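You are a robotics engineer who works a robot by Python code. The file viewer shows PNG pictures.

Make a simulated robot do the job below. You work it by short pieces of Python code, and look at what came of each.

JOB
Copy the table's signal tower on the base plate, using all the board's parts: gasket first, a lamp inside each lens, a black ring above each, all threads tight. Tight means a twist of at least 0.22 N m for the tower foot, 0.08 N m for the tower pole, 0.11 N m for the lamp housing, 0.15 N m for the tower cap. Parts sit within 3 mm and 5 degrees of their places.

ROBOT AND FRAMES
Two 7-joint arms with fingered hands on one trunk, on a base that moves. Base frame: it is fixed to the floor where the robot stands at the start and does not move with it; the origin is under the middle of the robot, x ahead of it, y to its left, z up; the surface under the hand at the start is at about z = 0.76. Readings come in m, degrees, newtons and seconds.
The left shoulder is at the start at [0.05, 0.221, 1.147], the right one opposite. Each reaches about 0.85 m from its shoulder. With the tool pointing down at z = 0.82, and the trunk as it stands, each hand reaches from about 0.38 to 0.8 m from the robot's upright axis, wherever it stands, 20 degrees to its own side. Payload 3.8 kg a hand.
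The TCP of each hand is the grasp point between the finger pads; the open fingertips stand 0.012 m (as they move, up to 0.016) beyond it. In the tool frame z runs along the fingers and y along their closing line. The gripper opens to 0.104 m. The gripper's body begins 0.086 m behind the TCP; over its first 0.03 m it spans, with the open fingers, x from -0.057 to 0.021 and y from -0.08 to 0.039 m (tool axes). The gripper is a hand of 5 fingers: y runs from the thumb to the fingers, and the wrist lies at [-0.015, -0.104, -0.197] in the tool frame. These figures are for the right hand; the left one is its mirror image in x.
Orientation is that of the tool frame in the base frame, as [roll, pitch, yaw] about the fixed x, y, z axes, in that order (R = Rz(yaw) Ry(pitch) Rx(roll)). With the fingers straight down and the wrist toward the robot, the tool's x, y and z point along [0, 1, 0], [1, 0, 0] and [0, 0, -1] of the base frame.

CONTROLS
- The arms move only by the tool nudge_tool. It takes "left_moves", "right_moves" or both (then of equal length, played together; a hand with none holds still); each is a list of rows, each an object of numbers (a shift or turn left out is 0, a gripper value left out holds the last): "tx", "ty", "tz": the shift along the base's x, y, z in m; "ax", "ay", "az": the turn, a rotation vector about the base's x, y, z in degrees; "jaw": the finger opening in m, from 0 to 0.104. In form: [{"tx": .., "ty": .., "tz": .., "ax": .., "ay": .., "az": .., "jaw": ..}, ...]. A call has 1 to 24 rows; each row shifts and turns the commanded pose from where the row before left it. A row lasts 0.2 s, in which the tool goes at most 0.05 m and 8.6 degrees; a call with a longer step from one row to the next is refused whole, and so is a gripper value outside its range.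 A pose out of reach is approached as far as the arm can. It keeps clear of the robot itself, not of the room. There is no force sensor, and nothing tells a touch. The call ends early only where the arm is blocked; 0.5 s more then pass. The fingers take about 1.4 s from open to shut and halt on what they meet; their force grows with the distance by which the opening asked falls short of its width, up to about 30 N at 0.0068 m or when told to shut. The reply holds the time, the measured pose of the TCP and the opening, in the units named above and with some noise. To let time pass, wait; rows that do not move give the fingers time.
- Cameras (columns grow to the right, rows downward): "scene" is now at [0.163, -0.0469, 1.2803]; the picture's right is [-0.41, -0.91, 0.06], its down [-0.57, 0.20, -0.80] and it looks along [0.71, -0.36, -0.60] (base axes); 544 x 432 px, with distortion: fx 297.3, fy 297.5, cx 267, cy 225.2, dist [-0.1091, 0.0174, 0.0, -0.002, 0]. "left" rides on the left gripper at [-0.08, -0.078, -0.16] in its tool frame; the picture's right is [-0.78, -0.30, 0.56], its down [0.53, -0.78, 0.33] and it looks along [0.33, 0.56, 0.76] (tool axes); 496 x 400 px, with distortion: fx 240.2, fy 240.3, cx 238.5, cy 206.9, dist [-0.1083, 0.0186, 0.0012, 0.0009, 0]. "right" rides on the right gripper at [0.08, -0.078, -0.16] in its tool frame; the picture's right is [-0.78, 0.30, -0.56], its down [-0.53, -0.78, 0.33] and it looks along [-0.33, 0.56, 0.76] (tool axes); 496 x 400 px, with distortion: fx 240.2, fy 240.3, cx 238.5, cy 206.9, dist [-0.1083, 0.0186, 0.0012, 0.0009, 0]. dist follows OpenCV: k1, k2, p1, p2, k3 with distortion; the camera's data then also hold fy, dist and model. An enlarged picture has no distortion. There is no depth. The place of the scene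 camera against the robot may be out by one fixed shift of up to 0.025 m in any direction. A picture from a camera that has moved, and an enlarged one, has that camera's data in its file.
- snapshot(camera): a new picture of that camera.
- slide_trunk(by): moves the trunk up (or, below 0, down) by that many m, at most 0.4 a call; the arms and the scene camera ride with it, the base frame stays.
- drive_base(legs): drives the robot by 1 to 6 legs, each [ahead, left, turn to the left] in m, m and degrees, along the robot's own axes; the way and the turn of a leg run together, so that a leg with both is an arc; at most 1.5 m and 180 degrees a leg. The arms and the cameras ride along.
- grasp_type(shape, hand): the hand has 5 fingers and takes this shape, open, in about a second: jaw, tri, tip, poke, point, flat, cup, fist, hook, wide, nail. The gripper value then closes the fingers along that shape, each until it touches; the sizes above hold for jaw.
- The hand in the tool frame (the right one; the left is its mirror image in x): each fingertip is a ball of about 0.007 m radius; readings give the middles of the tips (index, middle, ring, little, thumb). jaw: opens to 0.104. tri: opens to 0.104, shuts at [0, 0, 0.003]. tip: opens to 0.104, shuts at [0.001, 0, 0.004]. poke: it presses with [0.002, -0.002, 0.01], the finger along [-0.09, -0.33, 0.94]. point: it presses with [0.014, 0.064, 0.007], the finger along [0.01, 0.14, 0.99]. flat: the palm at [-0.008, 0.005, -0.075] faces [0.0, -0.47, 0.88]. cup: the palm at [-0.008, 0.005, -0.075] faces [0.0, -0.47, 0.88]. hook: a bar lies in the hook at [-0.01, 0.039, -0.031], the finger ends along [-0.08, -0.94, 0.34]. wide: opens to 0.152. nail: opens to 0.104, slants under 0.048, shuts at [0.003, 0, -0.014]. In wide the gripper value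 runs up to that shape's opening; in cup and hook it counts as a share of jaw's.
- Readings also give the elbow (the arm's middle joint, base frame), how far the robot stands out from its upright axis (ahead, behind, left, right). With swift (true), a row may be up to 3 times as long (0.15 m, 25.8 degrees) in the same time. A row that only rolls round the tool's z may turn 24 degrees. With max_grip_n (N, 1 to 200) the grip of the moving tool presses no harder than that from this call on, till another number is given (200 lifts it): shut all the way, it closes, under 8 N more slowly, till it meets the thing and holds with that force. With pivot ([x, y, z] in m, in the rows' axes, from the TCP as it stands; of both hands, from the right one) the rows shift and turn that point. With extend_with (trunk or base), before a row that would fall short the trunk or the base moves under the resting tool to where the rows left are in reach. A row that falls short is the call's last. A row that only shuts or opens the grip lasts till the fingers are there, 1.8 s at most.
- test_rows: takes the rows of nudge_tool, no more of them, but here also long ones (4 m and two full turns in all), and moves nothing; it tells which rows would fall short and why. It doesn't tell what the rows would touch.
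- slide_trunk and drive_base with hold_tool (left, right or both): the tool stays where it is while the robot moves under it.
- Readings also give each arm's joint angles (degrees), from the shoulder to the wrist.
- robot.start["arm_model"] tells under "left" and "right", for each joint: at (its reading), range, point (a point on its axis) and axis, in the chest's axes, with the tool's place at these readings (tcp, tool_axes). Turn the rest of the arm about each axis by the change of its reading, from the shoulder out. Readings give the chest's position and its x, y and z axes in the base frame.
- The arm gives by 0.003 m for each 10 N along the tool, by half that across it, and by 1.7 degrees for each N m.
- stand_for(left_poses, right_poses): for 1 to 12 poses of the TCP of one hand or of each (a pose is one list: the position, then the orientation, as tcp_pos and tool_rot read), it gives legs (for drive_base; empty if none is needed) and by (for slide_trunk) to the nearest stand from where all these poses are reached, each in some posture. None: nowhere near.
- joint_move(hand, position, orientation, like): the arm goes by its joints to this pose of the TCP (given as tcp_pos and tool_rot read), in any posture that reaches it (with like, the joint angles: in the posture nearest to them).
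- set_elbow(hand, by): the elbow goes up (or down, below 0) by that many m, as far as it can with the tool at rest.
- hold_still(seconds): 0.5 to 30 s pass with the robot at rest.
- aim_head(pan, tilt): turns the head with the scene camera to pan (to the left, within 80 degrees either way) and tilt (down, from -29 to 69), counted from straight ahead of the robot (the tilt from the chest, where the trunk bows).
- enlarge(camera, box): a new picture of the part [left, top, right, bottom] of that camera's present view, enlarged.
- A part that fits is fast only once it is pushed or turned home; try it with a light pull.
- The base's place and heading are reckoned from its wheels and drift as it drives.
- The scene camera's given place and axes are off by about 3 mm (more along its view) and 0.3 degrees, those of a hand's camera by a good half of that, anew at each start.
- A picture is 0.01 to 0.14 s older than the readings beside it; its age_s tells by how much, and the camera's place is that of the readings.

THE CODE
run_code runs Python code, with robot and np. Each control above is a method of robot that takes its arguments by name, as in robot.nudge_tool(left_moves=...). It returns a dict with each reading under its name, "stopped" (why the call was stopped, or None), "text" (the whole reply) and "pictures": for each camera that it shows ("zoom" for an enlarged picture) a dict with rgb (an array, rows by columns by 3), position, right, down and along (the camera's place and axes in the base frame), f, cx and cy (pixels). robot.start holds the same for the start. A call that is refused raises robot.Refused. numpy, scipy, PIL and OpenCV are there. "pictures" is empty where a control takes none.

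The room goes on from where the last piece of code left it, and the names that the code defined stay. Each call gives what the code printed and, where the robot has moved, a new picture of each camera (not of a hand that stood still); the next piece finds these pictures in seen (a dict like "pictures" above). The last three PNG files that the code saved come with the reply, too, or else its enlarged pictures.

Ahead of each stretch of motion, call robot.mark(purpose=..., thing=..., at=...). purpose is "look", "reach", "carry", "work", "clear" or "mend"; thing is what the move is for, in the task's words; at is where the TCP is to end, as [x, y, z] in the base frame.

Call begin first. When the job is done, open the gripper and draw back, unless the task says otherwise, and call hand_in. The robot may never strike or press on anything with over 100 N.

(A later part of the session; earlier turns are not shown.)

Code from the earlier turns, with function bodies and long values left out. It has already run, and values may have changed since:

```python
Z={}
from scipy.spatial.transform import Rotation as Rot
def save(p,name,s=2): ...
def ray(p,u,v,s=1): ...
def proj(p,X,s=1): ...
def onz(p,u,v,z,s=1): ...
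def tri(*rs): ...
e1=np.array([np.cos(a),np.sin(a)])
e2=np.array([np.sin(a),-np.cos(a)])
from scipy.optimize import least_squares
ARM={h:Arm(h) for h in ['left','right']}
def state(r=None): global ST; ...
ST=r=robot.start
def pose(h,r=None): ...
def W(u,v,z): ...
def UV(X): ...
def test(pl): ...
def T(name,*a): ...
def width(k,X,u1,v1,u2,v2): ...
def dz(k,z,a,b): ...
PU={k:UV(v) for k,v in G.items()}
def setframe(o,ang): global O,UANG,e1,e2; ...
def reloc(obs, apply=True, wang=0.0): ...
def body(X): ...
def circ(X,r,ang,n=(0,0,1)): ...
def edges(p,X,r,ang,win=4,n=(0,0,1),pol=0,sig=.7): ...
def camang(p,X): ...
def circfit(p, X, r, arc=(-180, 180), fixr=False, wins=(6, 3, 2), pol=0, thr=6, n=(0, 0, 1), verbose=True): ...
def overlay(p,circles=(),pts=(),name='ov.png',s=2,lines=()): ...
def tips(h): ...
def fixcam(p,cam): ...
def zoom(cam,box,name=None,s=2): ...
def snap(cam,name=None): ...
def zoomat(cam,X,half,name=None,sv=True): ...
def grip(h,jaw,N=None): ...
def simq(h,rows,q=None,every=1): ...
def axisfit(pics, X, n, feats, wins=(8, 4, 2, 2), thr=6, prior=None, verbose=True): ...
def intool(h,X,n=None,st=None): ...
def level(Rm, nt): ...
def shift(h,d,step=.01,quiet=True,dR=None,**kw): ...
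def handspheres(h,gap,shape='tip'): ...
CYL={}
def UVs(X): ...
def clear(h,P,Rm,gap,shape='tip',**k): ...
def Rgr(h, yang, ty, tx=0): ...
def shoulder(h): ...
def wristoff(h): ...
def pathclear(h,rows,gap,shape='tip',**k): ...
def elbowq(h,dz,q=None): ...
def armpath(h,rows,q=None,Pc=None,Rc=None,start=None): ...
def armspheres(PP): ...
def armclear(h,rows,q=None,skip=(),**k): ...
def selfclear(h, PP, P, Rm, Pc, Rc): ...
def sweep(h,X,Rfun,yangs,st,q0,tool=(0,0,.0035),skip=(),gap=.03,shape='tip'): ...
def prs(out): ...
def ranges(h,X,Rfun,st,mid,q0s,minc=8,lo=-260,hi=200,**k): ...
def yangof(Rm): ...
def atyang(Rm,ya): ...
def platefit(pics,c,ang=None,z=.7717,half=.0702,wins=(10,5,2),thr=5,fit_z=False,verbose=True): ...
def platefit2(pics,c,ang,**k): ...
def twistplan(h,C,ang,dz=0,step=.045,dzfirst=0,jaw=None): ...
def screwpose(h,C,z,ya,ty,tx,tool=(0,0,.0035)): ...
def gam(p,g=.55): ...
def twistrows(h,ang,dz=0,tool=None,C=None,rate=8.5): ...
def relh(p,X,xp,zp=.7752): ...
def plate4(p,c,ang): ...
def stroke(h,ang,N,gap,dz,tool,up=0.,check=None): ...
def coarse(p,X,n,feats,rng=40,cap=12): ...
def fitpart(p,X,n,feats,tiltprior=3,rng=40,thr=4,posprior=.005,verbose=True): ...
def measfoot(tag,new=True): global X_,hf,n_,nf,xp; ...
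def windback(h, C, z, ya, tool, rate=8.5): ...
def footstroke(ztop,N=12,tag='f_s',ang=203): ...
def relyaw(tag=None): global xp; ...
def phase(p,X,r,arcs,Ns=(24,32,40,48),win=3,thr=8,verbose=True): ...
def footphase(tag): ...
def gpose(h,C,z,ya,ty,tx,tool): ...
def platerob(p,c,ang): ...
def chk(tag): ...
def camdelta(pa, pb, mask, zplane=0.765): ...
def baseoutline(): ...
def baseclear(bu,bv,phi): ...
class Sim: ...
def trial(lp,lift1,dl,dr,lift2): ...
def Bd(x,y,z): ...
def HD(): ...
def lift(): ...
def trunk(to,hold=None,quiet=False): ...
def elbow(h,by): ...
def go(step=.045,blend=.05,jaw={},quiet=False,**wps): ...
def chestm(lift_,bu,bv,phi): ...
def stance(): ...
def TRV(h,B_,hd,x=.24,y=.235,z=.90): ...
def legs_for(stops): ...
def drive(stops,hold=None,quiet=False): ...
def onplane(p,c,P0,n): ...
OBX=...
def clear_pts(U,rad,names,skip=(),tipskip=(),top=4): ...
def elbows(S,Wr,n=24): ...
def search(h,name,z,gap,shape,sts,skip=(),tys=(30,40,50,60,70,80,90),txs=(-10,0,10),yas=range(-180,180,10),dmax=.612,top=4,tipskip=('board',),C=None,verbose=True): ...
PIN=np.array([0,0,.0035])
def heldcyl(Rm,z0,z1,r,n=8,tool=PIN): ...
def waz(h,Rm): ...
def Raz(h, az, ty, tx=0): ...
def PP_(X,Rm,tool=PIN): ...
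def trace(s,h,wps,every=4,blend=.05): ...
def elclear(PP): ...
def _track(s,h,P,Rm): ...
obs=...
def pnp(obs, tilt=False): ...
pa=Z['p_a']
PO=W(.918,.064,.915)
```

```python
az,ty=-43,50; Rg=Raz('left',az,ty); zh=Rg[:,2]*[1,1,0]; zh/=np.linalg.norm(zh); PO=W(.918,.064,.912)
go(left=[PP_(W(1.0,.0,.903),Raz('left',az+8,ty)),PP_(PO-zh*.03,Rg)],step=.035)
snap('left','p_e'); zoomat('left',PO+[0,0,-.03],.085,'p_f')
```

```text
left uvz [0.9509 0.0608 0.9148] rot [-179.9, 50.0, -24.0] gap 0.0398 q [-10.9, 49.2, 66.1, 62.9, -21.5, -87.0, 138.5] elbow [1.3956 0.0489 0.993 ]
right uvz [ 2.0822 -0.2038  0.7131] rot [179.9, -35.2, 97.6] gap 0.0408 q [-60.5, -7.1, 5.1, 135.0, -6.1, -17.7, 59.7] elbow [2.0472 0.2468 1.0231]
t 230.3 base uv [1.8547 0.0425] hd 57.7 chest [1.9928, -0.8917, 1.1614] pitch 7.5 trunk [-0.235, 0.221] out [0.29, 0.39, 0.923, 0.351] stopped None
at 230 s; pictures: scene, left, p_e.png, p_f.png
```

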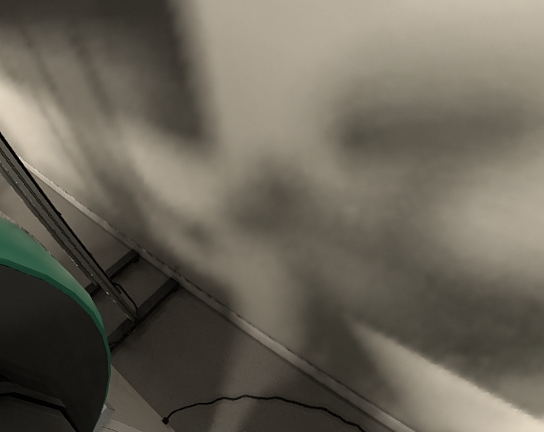

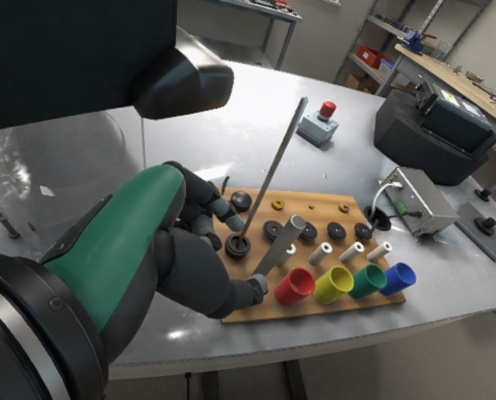

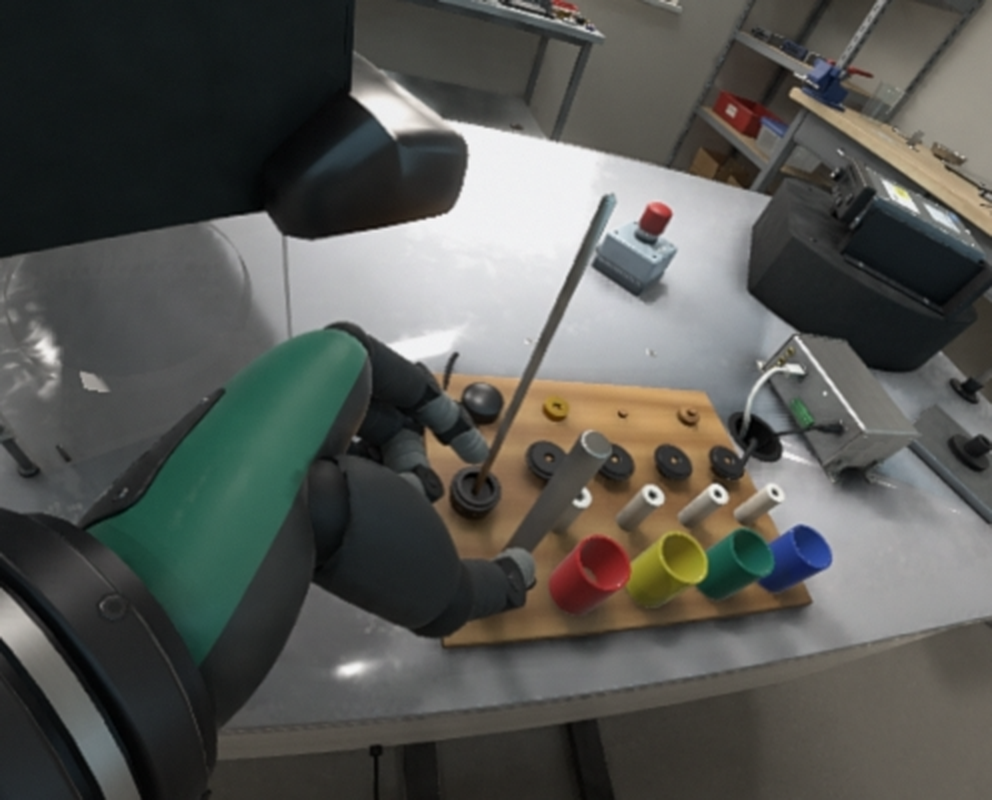

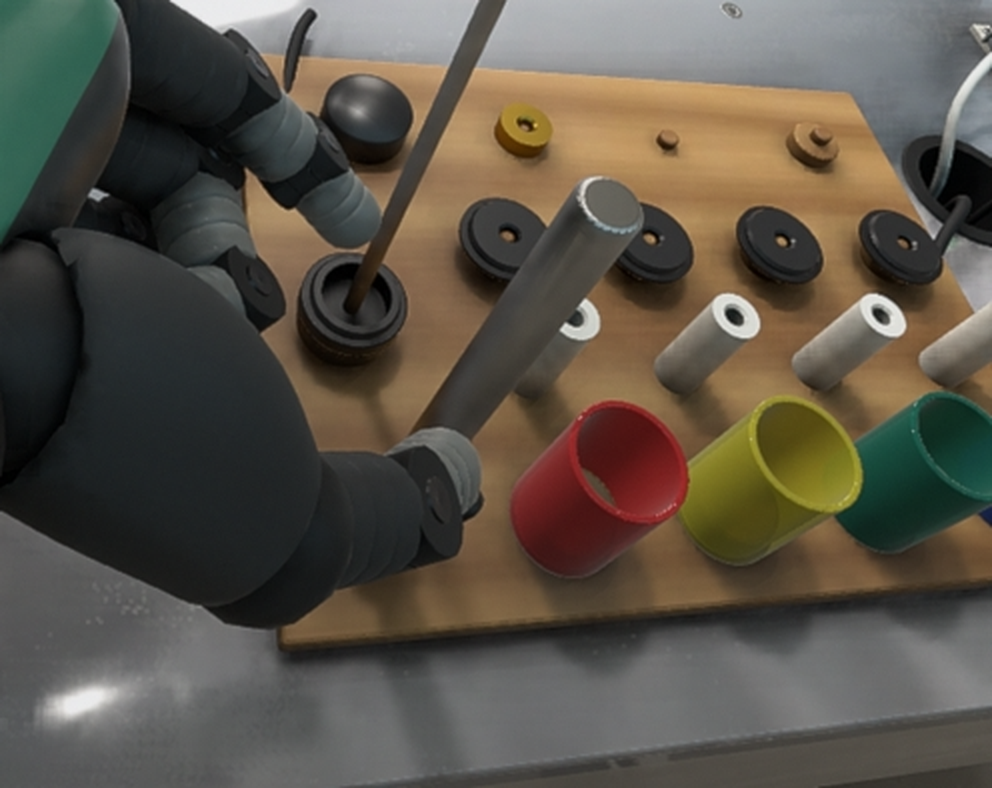

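```python
def T2(a,b,name=''):
    X,r=tri(ray(Z[a[0]],a[1],a[2],2),ray(Z[b[0]],b[1],b[2],2)); print(name,UV(X),r); return X
Xp=T2(('p_d',538,651),('p_f',610,203),'pole top')
Xr=T2(('p_d',449,79),('p_e',611,196),'rod top')
T2(('p_c',226,252),('p_f',354,297),'housing')
T2(('p_b',380,403),('p_f',508,235),'ring4');T2(('p_b',601,368),('p_f',783,240),'ring2');T2(('p_b',697,353),('p_f',904,242),'ring1')
T2(('p_b',605,401),('p_f',736,316),'lamp3');T2(('p_b',712,381),('p_f',882,316),'lamp2')
T2(('p_b',579,497),('p_f',630,461),'red');T2(('p_b',702,472),('p_f',805,455),'yellow');T2(('p_b',347,320),('p_f',526,124),'brass')
T2(('p_a',400,70),('p_e',305,238),'hood low corner');T2(('p_a',365,53),('p_e',268,210),'hood rear');T2(('p_a',462,55),('p_e',452,208),'hood front')
Xc,rc=circfit(Z['p_f'],Xp,.0068,wins=(5,3,2))
print(UV(onz(Z['p_f'],610,203,.9476,2)),UV(onz(Z['p_f'],610,203,.950,2)))
```

```text
pole top [0.9169 0.0654 0.9474] [0.0, 0.0]
rod top [0.9187 0.1335 1.0114] [0.6, 0.6]
housing [0.9185 0.1338 0.7976] [0.5, 0.5]
ring4 [0.8539 0.1639 0.7908] [0.0, 0.0]
ring2 [0.7352 0.1648 0.7909] [0.2, 0.2]
ring1 [0.6774 0.1641 0.7922] [0.2, 0.2]
lamp3 [0.7935 0.1151 0.8182] [0.1, 0.1]
lamp2 [0.7362 0.1145 0.8197] [0.1, 0.1]
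red [0.8536 0.0647 0.8258] [0.1, 0.1]
yellow [0.7954 0.0643 0.8258] [0.1, 0.1]
brass [0.8304 0.2215 0.7866] [0.1, 0.1]
hood low corner [1.0283 0.1385 0.9732] [0.8, 0.8]
hood rear [1.0441 0.1521 0.9762] [1.6, 1.6]
hood front [0.9682 0.1739 0.9756] [0.8, 0.8]
circle [0.9166 0.0648 0.9474] dia 11.78 n 84 mad 0.15
[0.917  0.0653 0.9476] [0.9187 0.0635 0.95  ]
at 230 s; pictures: none, as the robot has not moved
```

```python
PO=np.r_[Xp[:2],.912]+W(.0003,-.0002,0)-W(0,0,0)
go(left=[PP_(PO,Rg)],step=.02)
p=zoomat('left',PO,.05,'p_g',sv=False)
P,Rm=pose('left'); T=np.array(ST['left_fingertips'])
print('pinch-pole',intool('left',PO)[0], 'tips tool',((T[[0,4]]-P)@Rm).round(4))
overlay('p_g',circles=[(T[0],.007,Z['p_g']['along']),(T[4],.007,Z['p_g']['along']),(Xp,.0059),(PO,.007)],pts=[P+Rm@PIN],name='ov.png')
```

```text
left uvz [0.9197 0.0637 0.9127] rot [-179.9, 50.0, -24.0] gap 0.0398 q [-6.6, 56.6, 62.8, 48.1, -21.2, -80.2, 140.4] elbow [1.3711 0.0308 1.0205]
right uvz [ 2.0823 -0.2039  0.713 ] rot [179.9, -35.2, 97.6] gap 0.0408 q [-60.5, -7.1, 5.1, 135.0, -6.1, -17.7, 59.7] elbow [2.0472 0.2468 1.0231]
t 231.2 base uv [1.8547 0.0425] hd 57.7 chest [1.9929, -0.8918, 1.1614] pitch 7.4 trunk [-0.235, 0.221] out [0.29, 0.39, 0.954, 0.351] stopped None
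pinch-pole [-0.0012  0.0011  0.0025] tips tool [[-0.1199  0.109   1.5565]
 [-0.1048  0.1586  1.54  ]]
at 231 s; pictures: scene, left, ov.png
```

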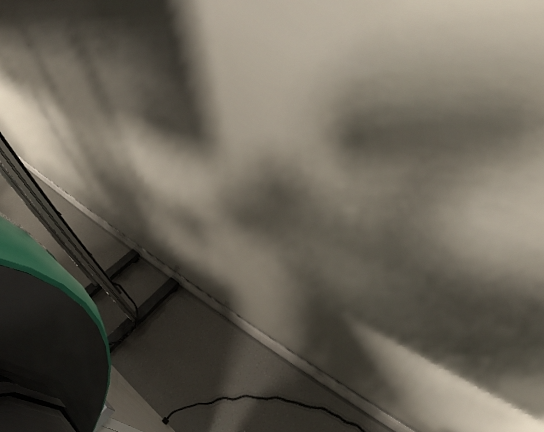

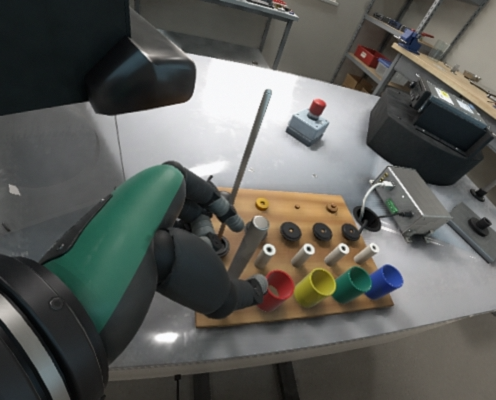

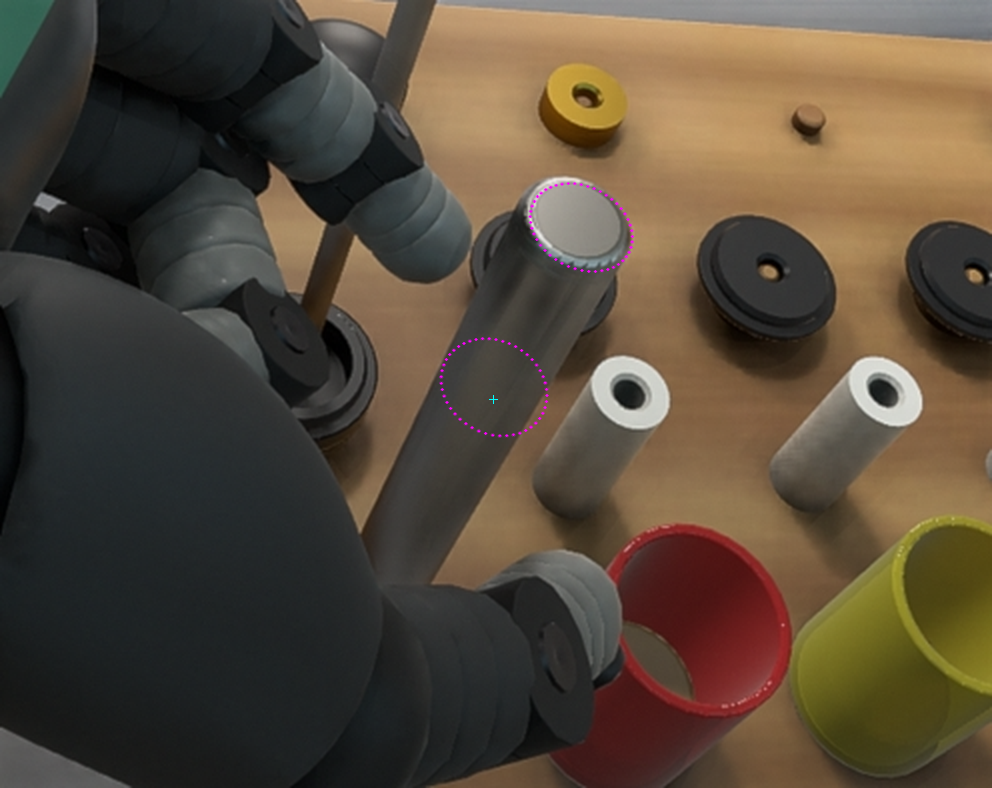

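```python
print(np.array(ST['left_fingertips'])[[0,4]])
grip('left',0,20)
p=zoomat('left',PO,.05,'p_h',sv=False)
Xc,rc=circfit(p,Xp,.0059,wins=(6,3,2),fixr=True)
print('top in tool',intool('left',Xc)[0])
P,Rm=pose('left'); T=P+np.array(ST['left_fingertips'])@Rm.T
overlay('p_h',circles=[(T[0],.007,p['along']),(T[4],.007,p['along']),(Xc,.0059),(PO,.007)],pts=[P+Rm@PIN],name='ov.png')
```

```text
[[-0.0002  0.0269  0.0039]
 [ 0.     -0.0275  0.0029]]
left gap 0.0 tips [[-0.0026, 0.0056, 0.0045], [0.0089, -0.0038, -0.0493], [0.0, -0.0086, 0.0027]] None
circle [0.9177 0.0651 0.9474] dia 11.80 n 21 mad 0.14
top in tool [-0.0279  0.0011 -0.02  ]
at 234 s; pictures: scene, left, ov.png
```

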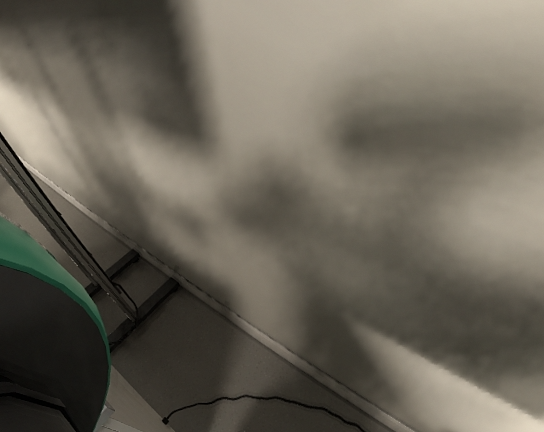

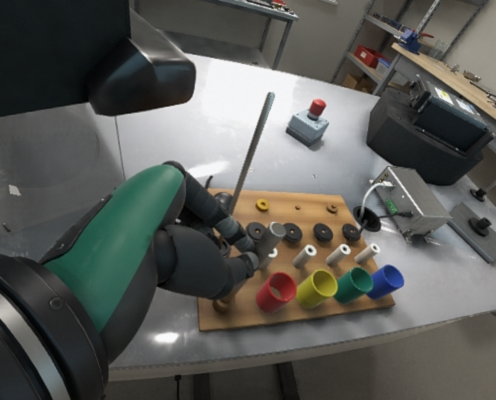

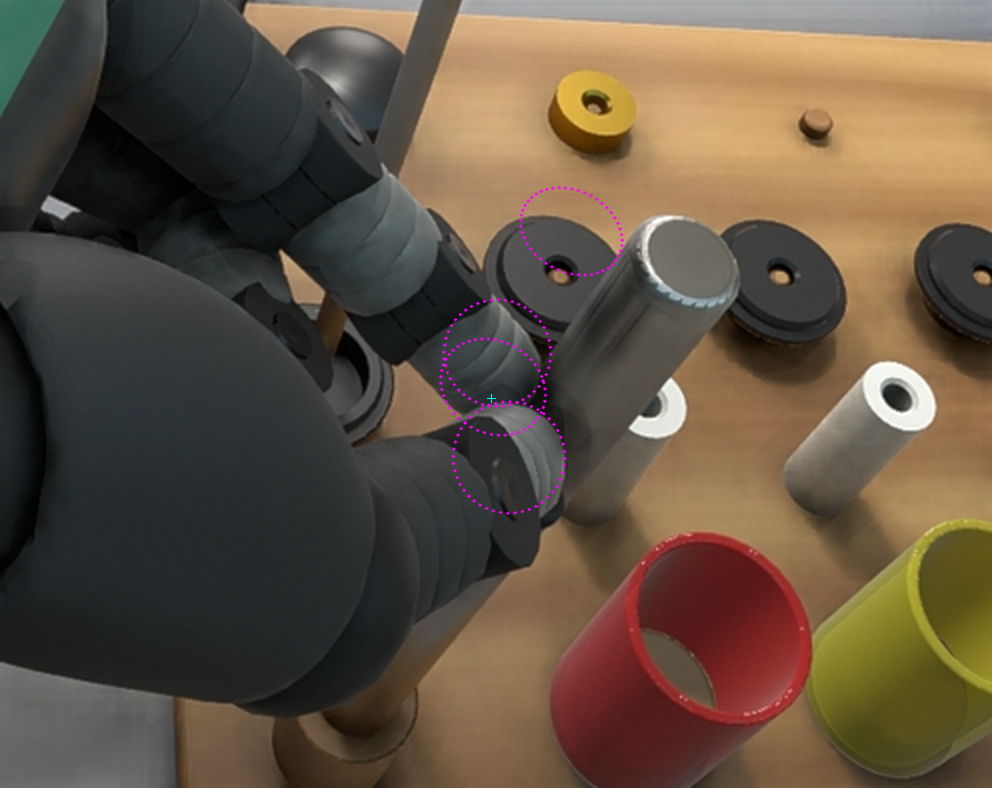

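```python
robot.mark(purpose='mend',thing='tower pole',at=PO.tolist())
print('leaning',UV(onz(Z['p_h'],687,260,.9474,2)))
grip('left',.036,7)
p=zoomat('left',PO,.05,'p_i',sv=True)
```

```text
leaning [0.9046 0.0614 0.9474]
left gap 0.0339 tips [[0.0003, 0.0242, 0.0039], [0.0088, -0.0035, -0.0472], [-0.0004, -0.0256, 0.0033]] None
at 235 s; pictures: scene, left, p_i.png
```

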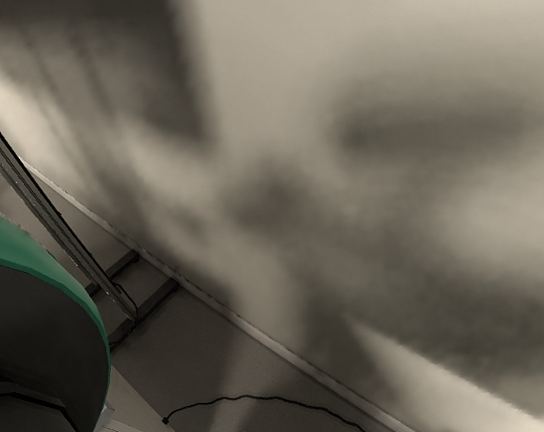

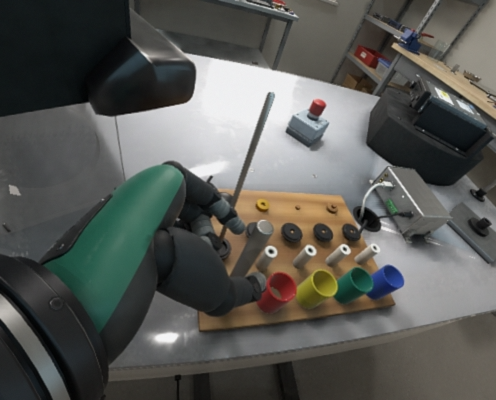

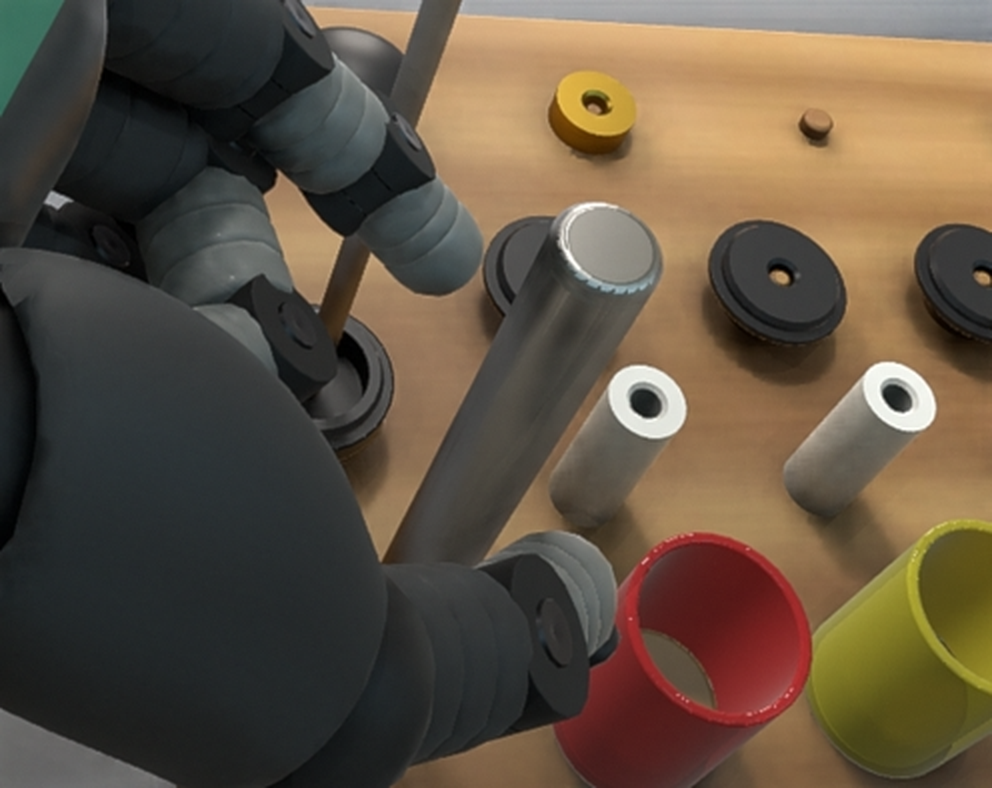

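```python
p=zoomat('left',PO,.05,'p_i',sv=False)
Xc,rc=circfit(p,onz(p,609,246,.9474,2),.0059,wins=(6,3,2),fixr=True)
PO2=np.r_[Xc[:2]*.8+Xp[:2]*.2,.912]; print(UV(PO2))
TP=np.array([0,0.0,-.001])
go(left=[PP_(PO2,Rg,TP)],step=.01,quiet=True)
def polechk(name):
    p=zoomat('left',pose('left')[0],.05,name,sv=False); P,Rm=pose('left')
    return p
p=polechk('p_j'); Xc,rc=circfit(p,Xc,.0059,wins=(10,5,3,2),fixr=True); t=intool('left',np.r_[Xc[:2],.912])[0]; print('axis in tool',t,'h',t@[-.643,0,.766])
grip('left',0,7)
p=polechk('p_k'); Xc,rc=circfit(p,Xc,.0059,wins=(10,5,3,2),fixr=True); t=intool('left',np.r_[Xc[:2],.912])[0]; print('axis in tool',t,'h',t@[-.643,0,.766])
P,Rm=pose('left'); T=P+np.array(ST['left_fingertips'])@Rm.T
overlay('p_k',circles=[(T[0],.007,p['along']),(T[4],.007,p['along']),(Xc,.0059)],pts=[P],name='ov.png')
```

```text
circle [0.9135 0.0633 0.9474] dia 11.80 n 82 mad 0.13
[0.9142 0.0637 0.912 ]
circle [0.9139 0.062  0.9474] dia 11.80 n 79 mad 0.09
axis in tool [-0.0018  0.     -0.0005] h 0.0007180240468800726
left gap 0.0088 tips [[-0.001, 0.0097, 0.0036], [0.0079, -0.0029, -0.0517], [-0.0005, -0.0136, 0.0031]] None
circle [0.9141 0.0597 0.9474] dia 11.80 n 76 mad 0.09
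axis in tool [-0.0015 -0.0023 -0.0007] h 0.00040088778729648587
at 237 s; pictures: scene, left, ov.png
```

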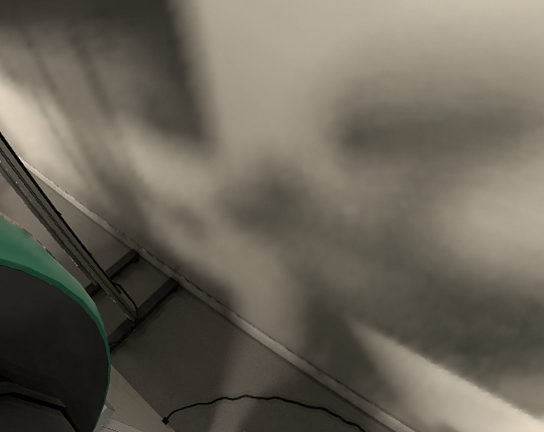

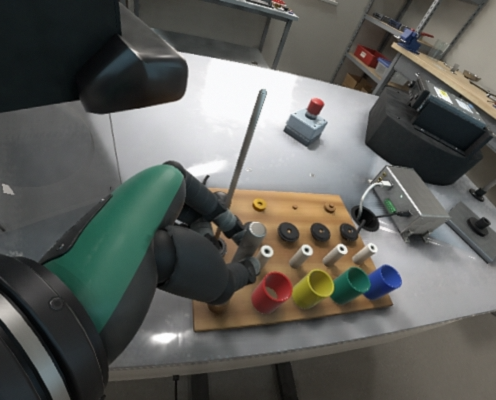

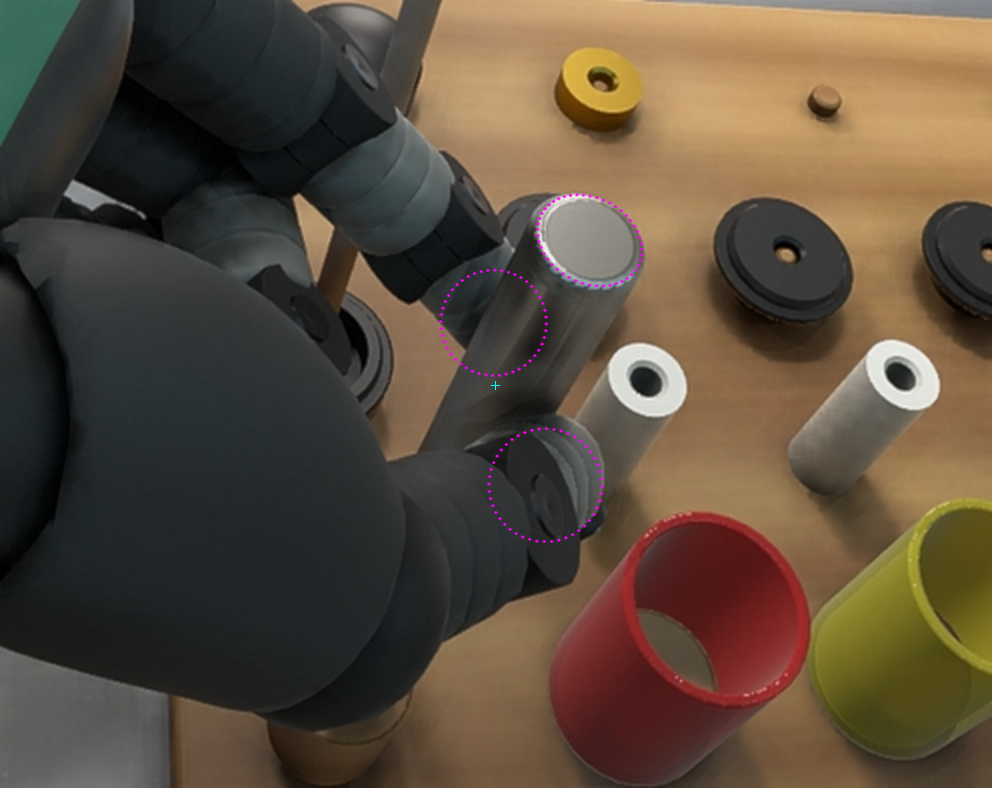

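```python
def track_top(name,Xg,r=.0059):
    p=zoomat('left',pose('left')[0],.05,name,sv=False); Xc,_=circfit(p,Xg,r,wins=(10,5,3,2),fixr=True,verbose=False); t=intool('left',Xc)[0]
    print('t',ST['time'],'top in tool',(t*1000).round(1),'h %.1f'%(t@[-.643,0,.766]*1000),'gap',ST['left_finger_gap'],'px',proj(p,Xc,2).round(1)); return Xc
Xc=track_top('p_k',Xc)
for k in range(2):
    state(robot.hold_still(seconds=2.5)); Xc=track_top('p_k',Xc)
```

```text
t 237.0 top in tool [-28.6  -2.4 -23.5] h 0.4 gap 0.0088 px [[589.4 239. ]]
t 239.5 top in tool [-28.7  -2.  -23.2] h 0.7 gap 0.0087 px [[589.8 236.4]]
t 242.0 top in tool [-29.1  -1.8 -22.7] h 1.3 gap 0.0087 px [[593.9 234.6]]
at 242 s; pictures: scene, 626_zoom.png, 629_zoom.png, 632_zoom.png
```

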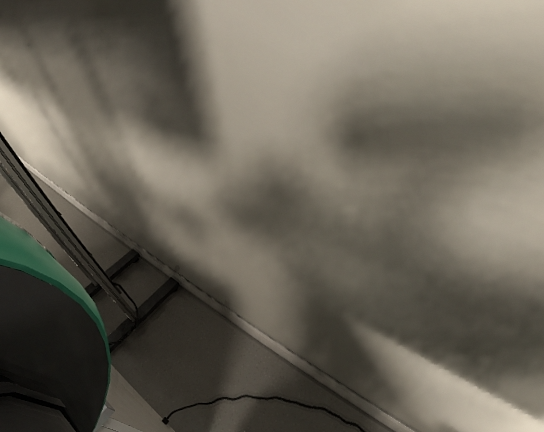

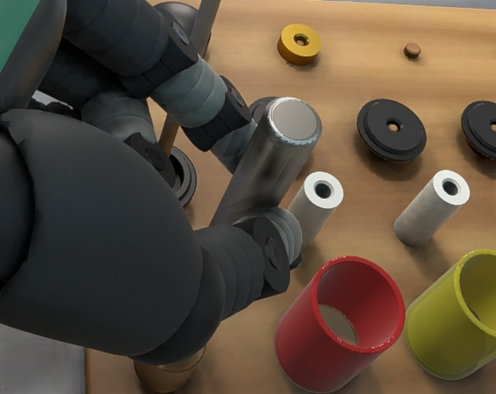

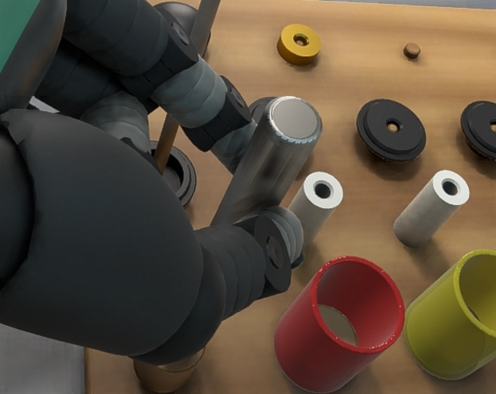

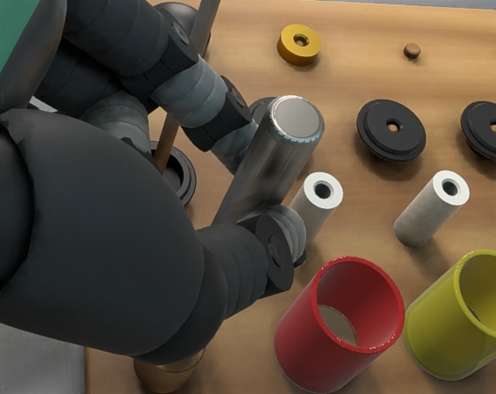

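```python
robot.mark(purpose='carry',thing='tower pole',at=W(.2447,.187,.95).tolist())
T2(('p_c',463,522),('p_h',345,712),'socket')
shift('left',W(.002,.003,.006)-W(0,0,0))
Xc=Xc+W(.002,.003,.006)-W(0,0,0)
BX=[228,205,290,255]
def track2(Xg,r=.0059):
    p=zoom('left',BX); Xc,_=circfit(p,Xg,r,wins=(10,5,3,2),fixr=True,verbose=False); Xd,rd=circfit(p,Xc,r,wins=(3,2),verbose=False); t=intool('left',Xc)[0]
    print('t',ST['time'],'top in tool',(t*1000).round(1),'h %.1f'%(t@[-.643,0,.766]*1000),'gap',ST['left_finger_gap'],'px',proj(p,Xc,2).round(1),'dia %.2f'%(rd*2000),ST['left_fingertips'][0],ST['left_fingertips'][4]); Z['last']=p; return Xc
Xc=track2(Xc)
for k in range(4):
    state(robot.hold_still(seconds=3)); Xc=track2(Xc)
save(Z['last'],'a.png')
```

```text
socket [0.917  0.0621 0.8003] [2.3, 2.3]
t 243.4 top in tool [-26.7  -2.  -23. ] h -0.4 gap 0.0086 px [[451.7 363.5]] dia 11.67 [-0.0008, 0.0104, 0.0045] [-0.0006, -0.0128, 0.0035]
t 246.4 top in tool [-27.3  -1.2 -22. ] h 0.7 gap 0.0067 px [[467.5 351.5]] dia 11.81 [-0.0023, 0.0099, 0.0046] [-0.0006, -0.0128, 0.0035]
t 249.4 top in tool [-27.3  -1.3 -21.9] h 0.8 gap 0.0067 px [[467.6 351.2]] dia 11.81 [-0.0023, 0.0099, 0.0046] [-0.0006, -0.0128, 0.0035]
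t 252.4 top in tool [-27.3  -1.2 -21.9] h 0.8 gap 0.0067 px [[467.7 351.3]] dia 11.81 [-0.0023, 0.0099, 0.0046] [-0.0006, -0.0128, 0.0035]
t 255.4 top in tool [-27.3  -1.3 -21.9] h 0.8 gap 0.0067 px [[467.8 351.3]] dia 11.79 [-0.0023, 0.0099, 0.0046] [-0.0006, -0.0128, 0.0035]
at 255 s; pictures: scene, left, a.png
```

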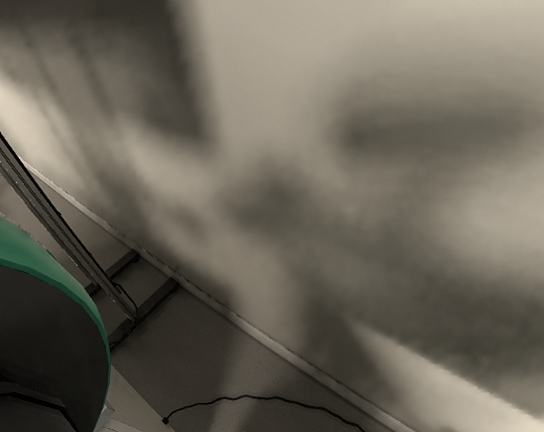

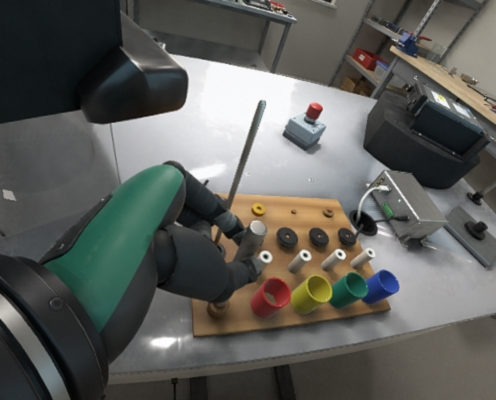

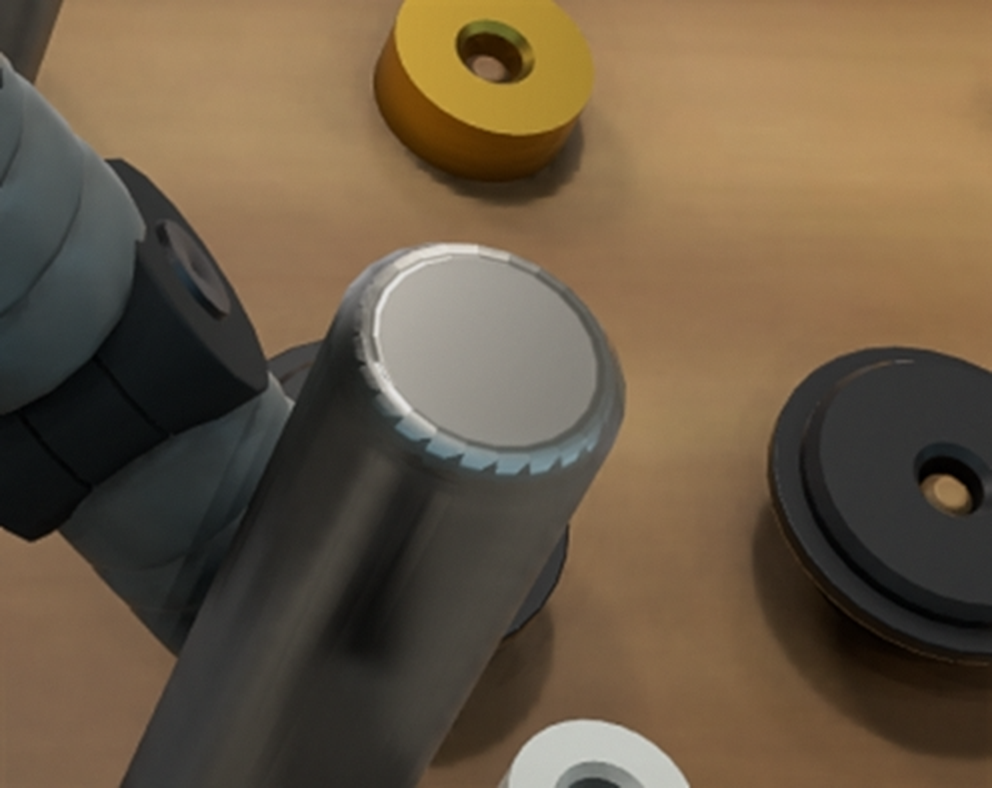

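```python
PU['housing']=np.array([.9178,.1342,.7976]); PU['rodtop']=np.array([.918,.134,1.0114])
CYL['housing']=(.9178,.1342,.0185,.772,.798); CYL['rod']=(.9178,.1342,.003,.772,1.012); CYL['polesock']=(.9172,.0635,.012,.772,.803)
for k,dv in [('red',(.8525,.0655)),('lamp4',(.8525,.1148)),('ring4',(.8535,.1645))]: CYL[k]=(*dv,*CYL[k][2:])
def search2(h,C,gap,shape,sts,skip=(),tys=(30,40),azs=range(-90,60,5),dmax=.618,top=4,tipskip=('board',),tipown=(),tool=PIN,txs=(0,),verbose=True):
    out=[]; SS=[(st,(lambda a:a[0]+a[1]@ARM[h].p[1])(chestm(*st))) for st in sts]
    for az in azs:
        for ty in tys:
          for tx in txs:
            P,Rm=PP_(C,Raz(h,az,ty,tx),tool); Wr=P+Rm@wristoff(h); ok=[(st,S) for st,S in SS if np.linalg.norm(Wr-S)<=dmax]
            if not ok: continue
            ch=clear(h,P,Rm,gap,shape,skip=tuple(skip),tipskip=tuple(tipskip)+tuple(tipown),top=3)
            if ch[0][0]<-12: continue
            bs=[]
            for st,S in ok:
                best=(-999,)
                for E in elbows(S,Wr,8):
                    PP=np.zeros((7,3));PP[1]=S;PP[3]=E;PP[5]=Wr; Xa,rad,names=armspheres(PP); ca=clear_pts(UVs(Xa[1:]),rad[1:],names[1:],skip=skip,top=1)[0]
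                    if ca>best: best=ca
                bs.append((best,round(float(np.linalg.norm(Wr-S)),3),st))
            b=max(bs); out.append((min(ch[0][0],b[0][0]),az,ty,tx,b[1],b[2],ch,b[0]))
    out.sort(key=lambda o:-o[0])
    if verbose:
        for o in out[:top]: print('   ',o)
    return out
SRm=[(0.01,1.84,.17,-225),(0.01,1.80,.2,-205),(-.08,1.80,.2,-205),(-.08,1.805,.1,-210),(-.2,1.805,.08,-210)]
SLm=[(0.01,1.855,.0425,-91.4),(-.05,1.855,.0425,-91.4)]
for h,sts in (('right',SRm),('left',SLm)):
    for sh in ('tip','tri'):
        print(h,sh); search2(h,W(.9178,.1342,.79),.046,sh,sts,skip=('pole','housing'),tys=(15,20,25,30,35,40,45,50),top=4)
```

```text
right tip
    (-1.8, -70, 25, 0, 0.611, (-0.2, 1.805, 0.08, -210), [(-1.8, 'red', 'little'), (0.5, 'lamp4', 'ring'), (4.5, 'hood', 'cam')], (71.6, 'dash', 'fore'))
    (-3.0, -65, 25, 0, 0.599, (-0.2, 1.805, 0.08, -210), [(-3.0, 'hood', 'cam'), (-2.7, 'red', 'little'), (3.8, 'lamp4', 'ring')], (71.9, 'hood', 'wr'))
    (-3.8, -60, 30, 0, 0.582, (-0.2, 1.805, 0.08, -210), [(-3.8, 'red', 'little'), (0.2, 'hood', 'cam'), (4.9, 'polesock', 'little')], (68.2, 'hood', 'wr'))
    (-4.2, -60, 35, 0, 0.575, (-0.2, 1.805, 0.08, -210), [(-4.2, 'red', 'palm'), (-0.7, 'polesock', 'little'), (5.7, 'lamp4', 'index')], (75.9, 'hood', 'wr'))
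right tri
    (-1.8, -70, 25, 0, 0.611, (-0.2, 1.805, 0.08, -210), [(-1.8, 'red', 'little'), (0.5, 'lamp4', 'ring'), (4.5, 'hood', 'cam')], (71.6, 'dash', 'fore'))
    (-3.0, -65, 25, 0, 0.599, (-0.2, 1.805, 0.08, -210), [(-3.0, 'hood', 'cam'), (-2.7, 'red', 'little'), (3.3, 'lamp4', 'middle')], (71.9, 'hood', 'wr'))
    (-3.8, -60, 30, 0, 0.582, (-0.2, 1.805, 0.08, -210), [(-3.8, 'red', 'little'), (0.1, 'lamp4', 'middle'), (0.2, 'hood', 'cam')], (68.2, 'hood', 'wr'))
    (-4.2, -60, 35, 0, 0.575, (-0.2, 1.805, 0.08, -210), [(-4.2, 'red', 'palm'), (-0.7, 'polesock', 'little'), (-0.1, 'lamp4', 'middle')], (75.9, 'hood', 'wr'))
left tip
    (16.9, -30, 45, 0, 0.582, (-0.05, 1.855, 0.0425, -91.4), [(16.9, 'rod', 'middle'), (17.6, 'polesock', 'thumb'), (19.2, 'board', 'ring')], (23.0, 'dash', 'wr'))
    (16.8, -30, 50, 0, 0.578, (-0.05, 1.855, 0.0425, -91.4), [(16.8, 'board', 'ring'), (17.1, 'polesock', 'thumb'), (17.9, 'rod', 'middle')], (32.9, 'dash', 'wr'))
    (15.5, -35, 40, 0, 0.594, (-0.05, 1.855, 0.0425, -91.4), [(15.5, 'polesock', 'thumb'), (15.7, 'rod', 'middle'), (22.4, 'board', 'index')], (26.9, 'dash', 'fore'))
    (15.1, -25, 50, 0, 0.573, (-0.05, 1.855, 0.0425, -91.4), [(15.1, 'board', 'ring'), (17.9, 'rod', 'middle'), (19.7, 'table', 'little')], (22.4, 'dash', 'wr'))
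left tri
    (16.1, -35, 35, 0, 0.6, (-0.05, 1.855, 0.0425, -91.4), [(16.1, 'board', 'middle'), (16.4, 'polesock', 'thumb'), (17.3, 'table', 'tip')], (20.0, 'hood', 'wr'))
    (15.0, -40, 30, 0, 0.613, (-0.05, 1.855, 0.0425, -91.4), [(15.0, 'polesock', 'thumb'), (17.6, 'board', 'middle'), (18.0, 'table', 'tip')], (16.2, 'dash', 'fore'))
    (14.7, -35, 40, 0, 0.594, (-0.05, 1.855, 0.0425, -91.4), [(14.7, 'board', 'middle'), (15.5, 'polesock', 'thumb'), (16.6, 'table', 'tip')], (26.9, 'dash', 'fore'))
    (14.7, -30, 40, 0, 0.587, (-0.05, 1.855, 0.0425, -91.4), [(14.7, 'board', 'middle'), (16.6, 'table', 'tip'), (18.3, 'polesock', 'thumb')], (14.9, 'dash', 'wr'))
at 255 s; pictures: none, as the robot has not moved
```

```python
TPOLE=np.array([-.0005,-.0013,.0005])
P,Rm=pose('left'); X0=P+Rm@TPOLE; print(UV(X0))
HP={'left':heldcyl(Rg,-.142,.035,.0065,tool=TPOLE)}
for via in [[(.9165,.0635,.951,-43),(.95,.035,.95,-38),(1.0,-.01,.925,-32),(1.09,-.075,.915,-20)],
            [(.9165,.0635,.951,-43),(.945,.03,.948,-43),(.97,-.02,.92,-40),(1.06,-.09,.90,-25)],
            [(.9165,.0635,.951,-40),(.945,.045,.95,-36),(.975,.0,.925,-33),(1.06,-.08,.905,-22)]]:
    s=Sim(held=HP,gap=.012,skip=('pole','polesock')); s.arms('up',left=[PP_(W(*via[0][:3]),Raz('left',via[0][3],50),TPOLE)]); s.skip=('pole',)
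    s.arms('out',blend=.03,left=[PP_(W(*v[:3]),Raz('left',v[3],50),TPOLE) for v in via[1:]]); s.rep(7)
def handclear(pl_,pr_,gl,gr,sl,sr):
    A,ra,na=handspheres('left',gl,sl); B,rb,nb=handspheres('right',gr,sr); A=pl_[0]+A@pl_[1].T; B=pr_[0]+B@pr_[1].T
    D=np.linalg.norm(A[:,None]-B[None],axis=2)-ra[:,None]-rb[None]; i,j=np.unravel_index(D.argmin(),D.shape); return round(D.min()*1000,1),na[i],nb[j]
X=W(1.85,-.25,.8)
for d in range(0,360,15):
    pl_=PP_(X,Raz('left',0,50),TPOLE); print(d,[handclear(pl_,PP_(X+[0,0,.023],Raz('right',d,t)),.012,.03,'tip','tri') for t in (0,)])
```

```text
[0.9141 0.0654 0.9185]
  err 0.0001 [(-0.7, 'self', 'r', '', 'up'), (1.3, 'polesock', 'l', 'held', 'out'), (9.2, 'board', 'l', 'held', 'up'), (15.6, 'screen', 'l', 'cam', 'out'), (20.2, 'table', 'l', 'held', 'out'), (29.4, 'dash', 'l', 'fore', 'up'), (30.8, 'rod', 'l', 'index', 'up')]
   left [-17.  28.  57. 109. -20. -96. 130.] el uv [1.48 0.09 0.93] body [-0.04  0.38]
   right [-60.  -7.   5. 135.  -6. -18.  60.] el uv [2.05 0.25 1.02] body [-0.21 -0.19]
  err 0.0001 [(-0.7, 'self', 'r', '', 'up'), (0.5, 'polesock', 'l', 'held', 'out'), (9.2, 'board', 'l', 'held', 'up'), (14.4, 'screen', 'l', 'cam', 'out'), (19.9, 'table', 'l', 'held', 'out'), (29.4, 'dash', 'l', 'fore', 'up'), (30.8, 'rod', 'l', 'index', 'up')]
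   left [-12.  35.  52.  97. -21. -97. 137.] el uv [1.45 0.07 0.94] body [-0.01  0.41]
   right [-60.  -7.   5. 135.  -6. -18.  60.] el uv [2.05 0.25 1.02] body [-0.21 -0.19]
  err 0.0000 [(-0.7, 'self', 'r', '', 'up'), (1.2, 'polesock', 'l', 'held', 'out'), (9.2, 'board', 'l', 'held', 'up'), (16.2, 'table', 'l', 'held', 'out'), (21.2, 'screen', 'l', 'cam', 'out'), (23.5, 'dash', 'l', 'fore', 'up'), (28.3, 'hood', 'l', 'palm', 'out')]
   left [-14.  32.  55. 100. -21. -94. 133.] el uv [1.46 0.08 0.93] body [-0.02  0.4 ]
   right [-60.  -7.   5. 135.  -6. -18.  60.] el uv [2.05 0.25 1.02] body [-0.21 -0.19]
0 [(np.float64(-31.8), 'cam', 'wrist')]
15 [(np.float64(-15.0), 'cam', 'wrist')]
30 [(np.float64(-1.5), 'middle', 'tip')]
45 [(np.float64(-1.4), 'middle', 'tip')]
60 [(np.float64(0.6), 'middle', 'tip')]
75 [(np.float64(0.6), 'index', 'thumb')]
90 [(np.float64(-1.2), 'index', 'tip')]
105 [(np.float64(-3.1), 'thumb', 'tip')]
120 [(np.float64(-7.0), 'thumb', 'tip')]
135 [(np.float64(-8.7), 'thumb', 'tip')]
150 [(np.float64(-8.0), 'thumb', 'middle')]
165 [(np.float64(-7.1), 'thumb', 'tip')]
180 [(np.float64(-7.9), 'thumb', 'index')]
195 [(np.float64(-3.9), 'thumb', 'index')]
210 [(np.float64(-2.6), 'palm', 'middle')]
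225 [(np.float64(-1.9), 'palm', 'middle')]
240 [(np.float64(-4.0), 'index', 'middle')]
255 [(np.float64(-1.9), 'index', 'index')]
270 [(np.float64(-8.5), 'cam', 'cam')]
285 [(np.float64(-32.0), 'cam', 'cam')]
300 [(np.float64(-32.0), 'cam', 'cam')]
315 [(np.float64(-13.1), 'cam', 'cam')]
330 [(np.float64(-26.9), 'cam', 'wrist')]
345 [(np.float64(-37.2), 'cam', 'wrist')]
at 255 s; pictures: none, as the robot has not moved
```

```python
robot.mark(purpose='mend',thing='tower pole',at=W(.916,.064,.885).tolist())
shift('left',[0,0,-.0055])
grip('left',.026,7)
p=zoom('left',BX); Xc,_=circfit(p,W(.9155,.064,.9474),.0059,wins=(20,10,5,3,2),fixr=True); Z['last']=p
overlay(p,circles=[(Xc,.0059)],name='a.png')
```

```text
left gap 0.0243 tips [[-0.0001, 0.0211, 0.0039], [0.008, -0.003, -0.0479], [0.0006, -0.0209, 0.0031]] None
circle [0.9144 0.0629 0.9474] dia 11.80 n 17 mad 0.05
at 258 s; pictures: scene, left, a.png
```

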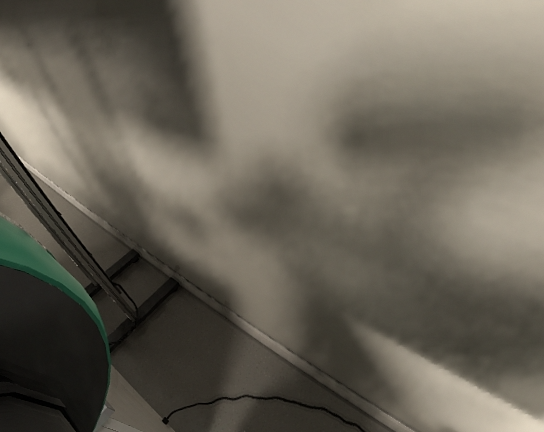

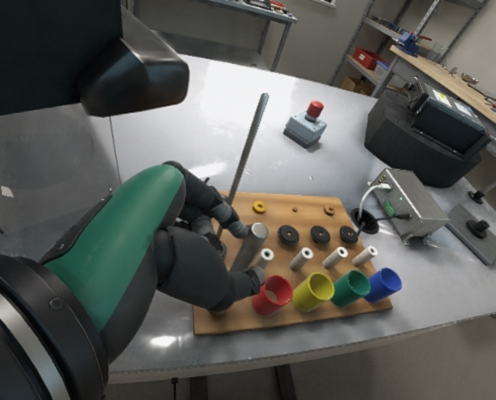

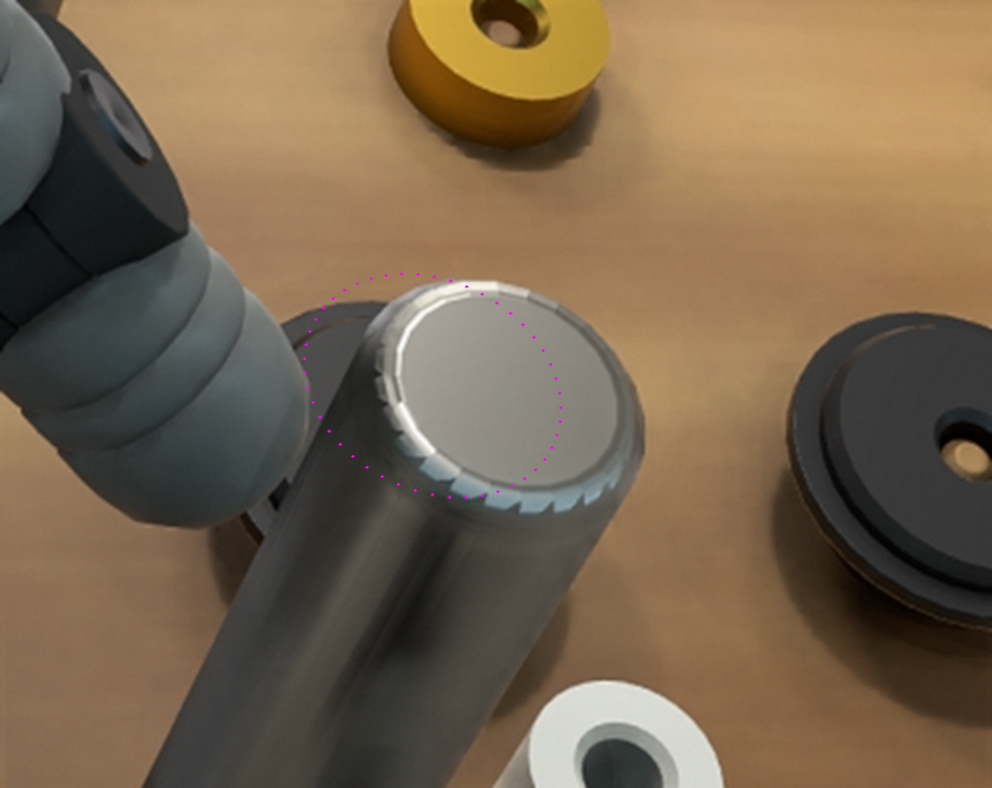

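```python
Xc,_=circfit(Z['last'],onz(Z['last'],508,388,.9474,2),.0059,wins=(6,3,2),fixr=True)
SO=W(.917,.0635,.775); ax_=lambda z:SO+(Xc-SO)*(z-SO[2])/(Xc[2]-SO[2]); print(UV(ax_(.885)))
go(left=[PP_(ax_(.885),Rg,np.array([0,-.0005,.001]))],step=.015,quiet=True)
p=zoomat('left',Xc,.03,'last',sv=False); Xc,_=circfit(p,Xc,.0059,wins=(14,6,3,2),fixr=True); t=intool('left',ax_(.885))[0]; print('axis in tool',t,'h',t@[-.643,0,.766])
grip('left',0,7)
robot.mark(purpose='carry',thing='tower pole',at=W(.2447,.187,.95).tolist())
P,Rm=pose('left'); go(left=[PP_(W(.9165,.0638,.892),Rg,np.array([0,-.0012,.0005]))],step=.01,quiet=True)
BX=[240,185,315,245]
Xc=W(.9165,.0638,.954)
for k in range(2):
    state(robot.hold_still(seconds=1.5)); Xc=track2(Xc)
overlay(Z['last'],circles=[(Xc,.0059)],name='a.png')
```

```text
circle [0.9108 0.0626 0.9474] dia 11.80 n 62 mad 0.06
[0.913  0.0629 0.885 ]
circle [0.9131 0.0614 0.9474] dia 11.80 n 60 mad 0.10
axis in tool [ 0.0017 -0.0006  0.0012] h -0.0001767784008485408
left gap 0.0075 tips [[-0.0016, 0.0105, 0.004], [0.0095, -0.0024, -0.0516], [0.0002, -0.0146, 0.0028]] None
t 262.2 top in tool [-48.9  -3.1 -41.1] h -0.0 gap 0.0067 px [[404.6 228.3]] dia 11.86 [-0.0016, 0.0105, 0.004] [0.0002, -0.0146, 0.0028]
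t 263.7 top in tool [-49.   -3.6 -41. ] h 0.1 gap 0.0039 px [[413.  237.3]] dia 11.66 [-0.0017, 0.0097, 0.0054] [-0.0012, -0.0125, 0.0022]
at 264 s; pictures: scene, left, a.png
```

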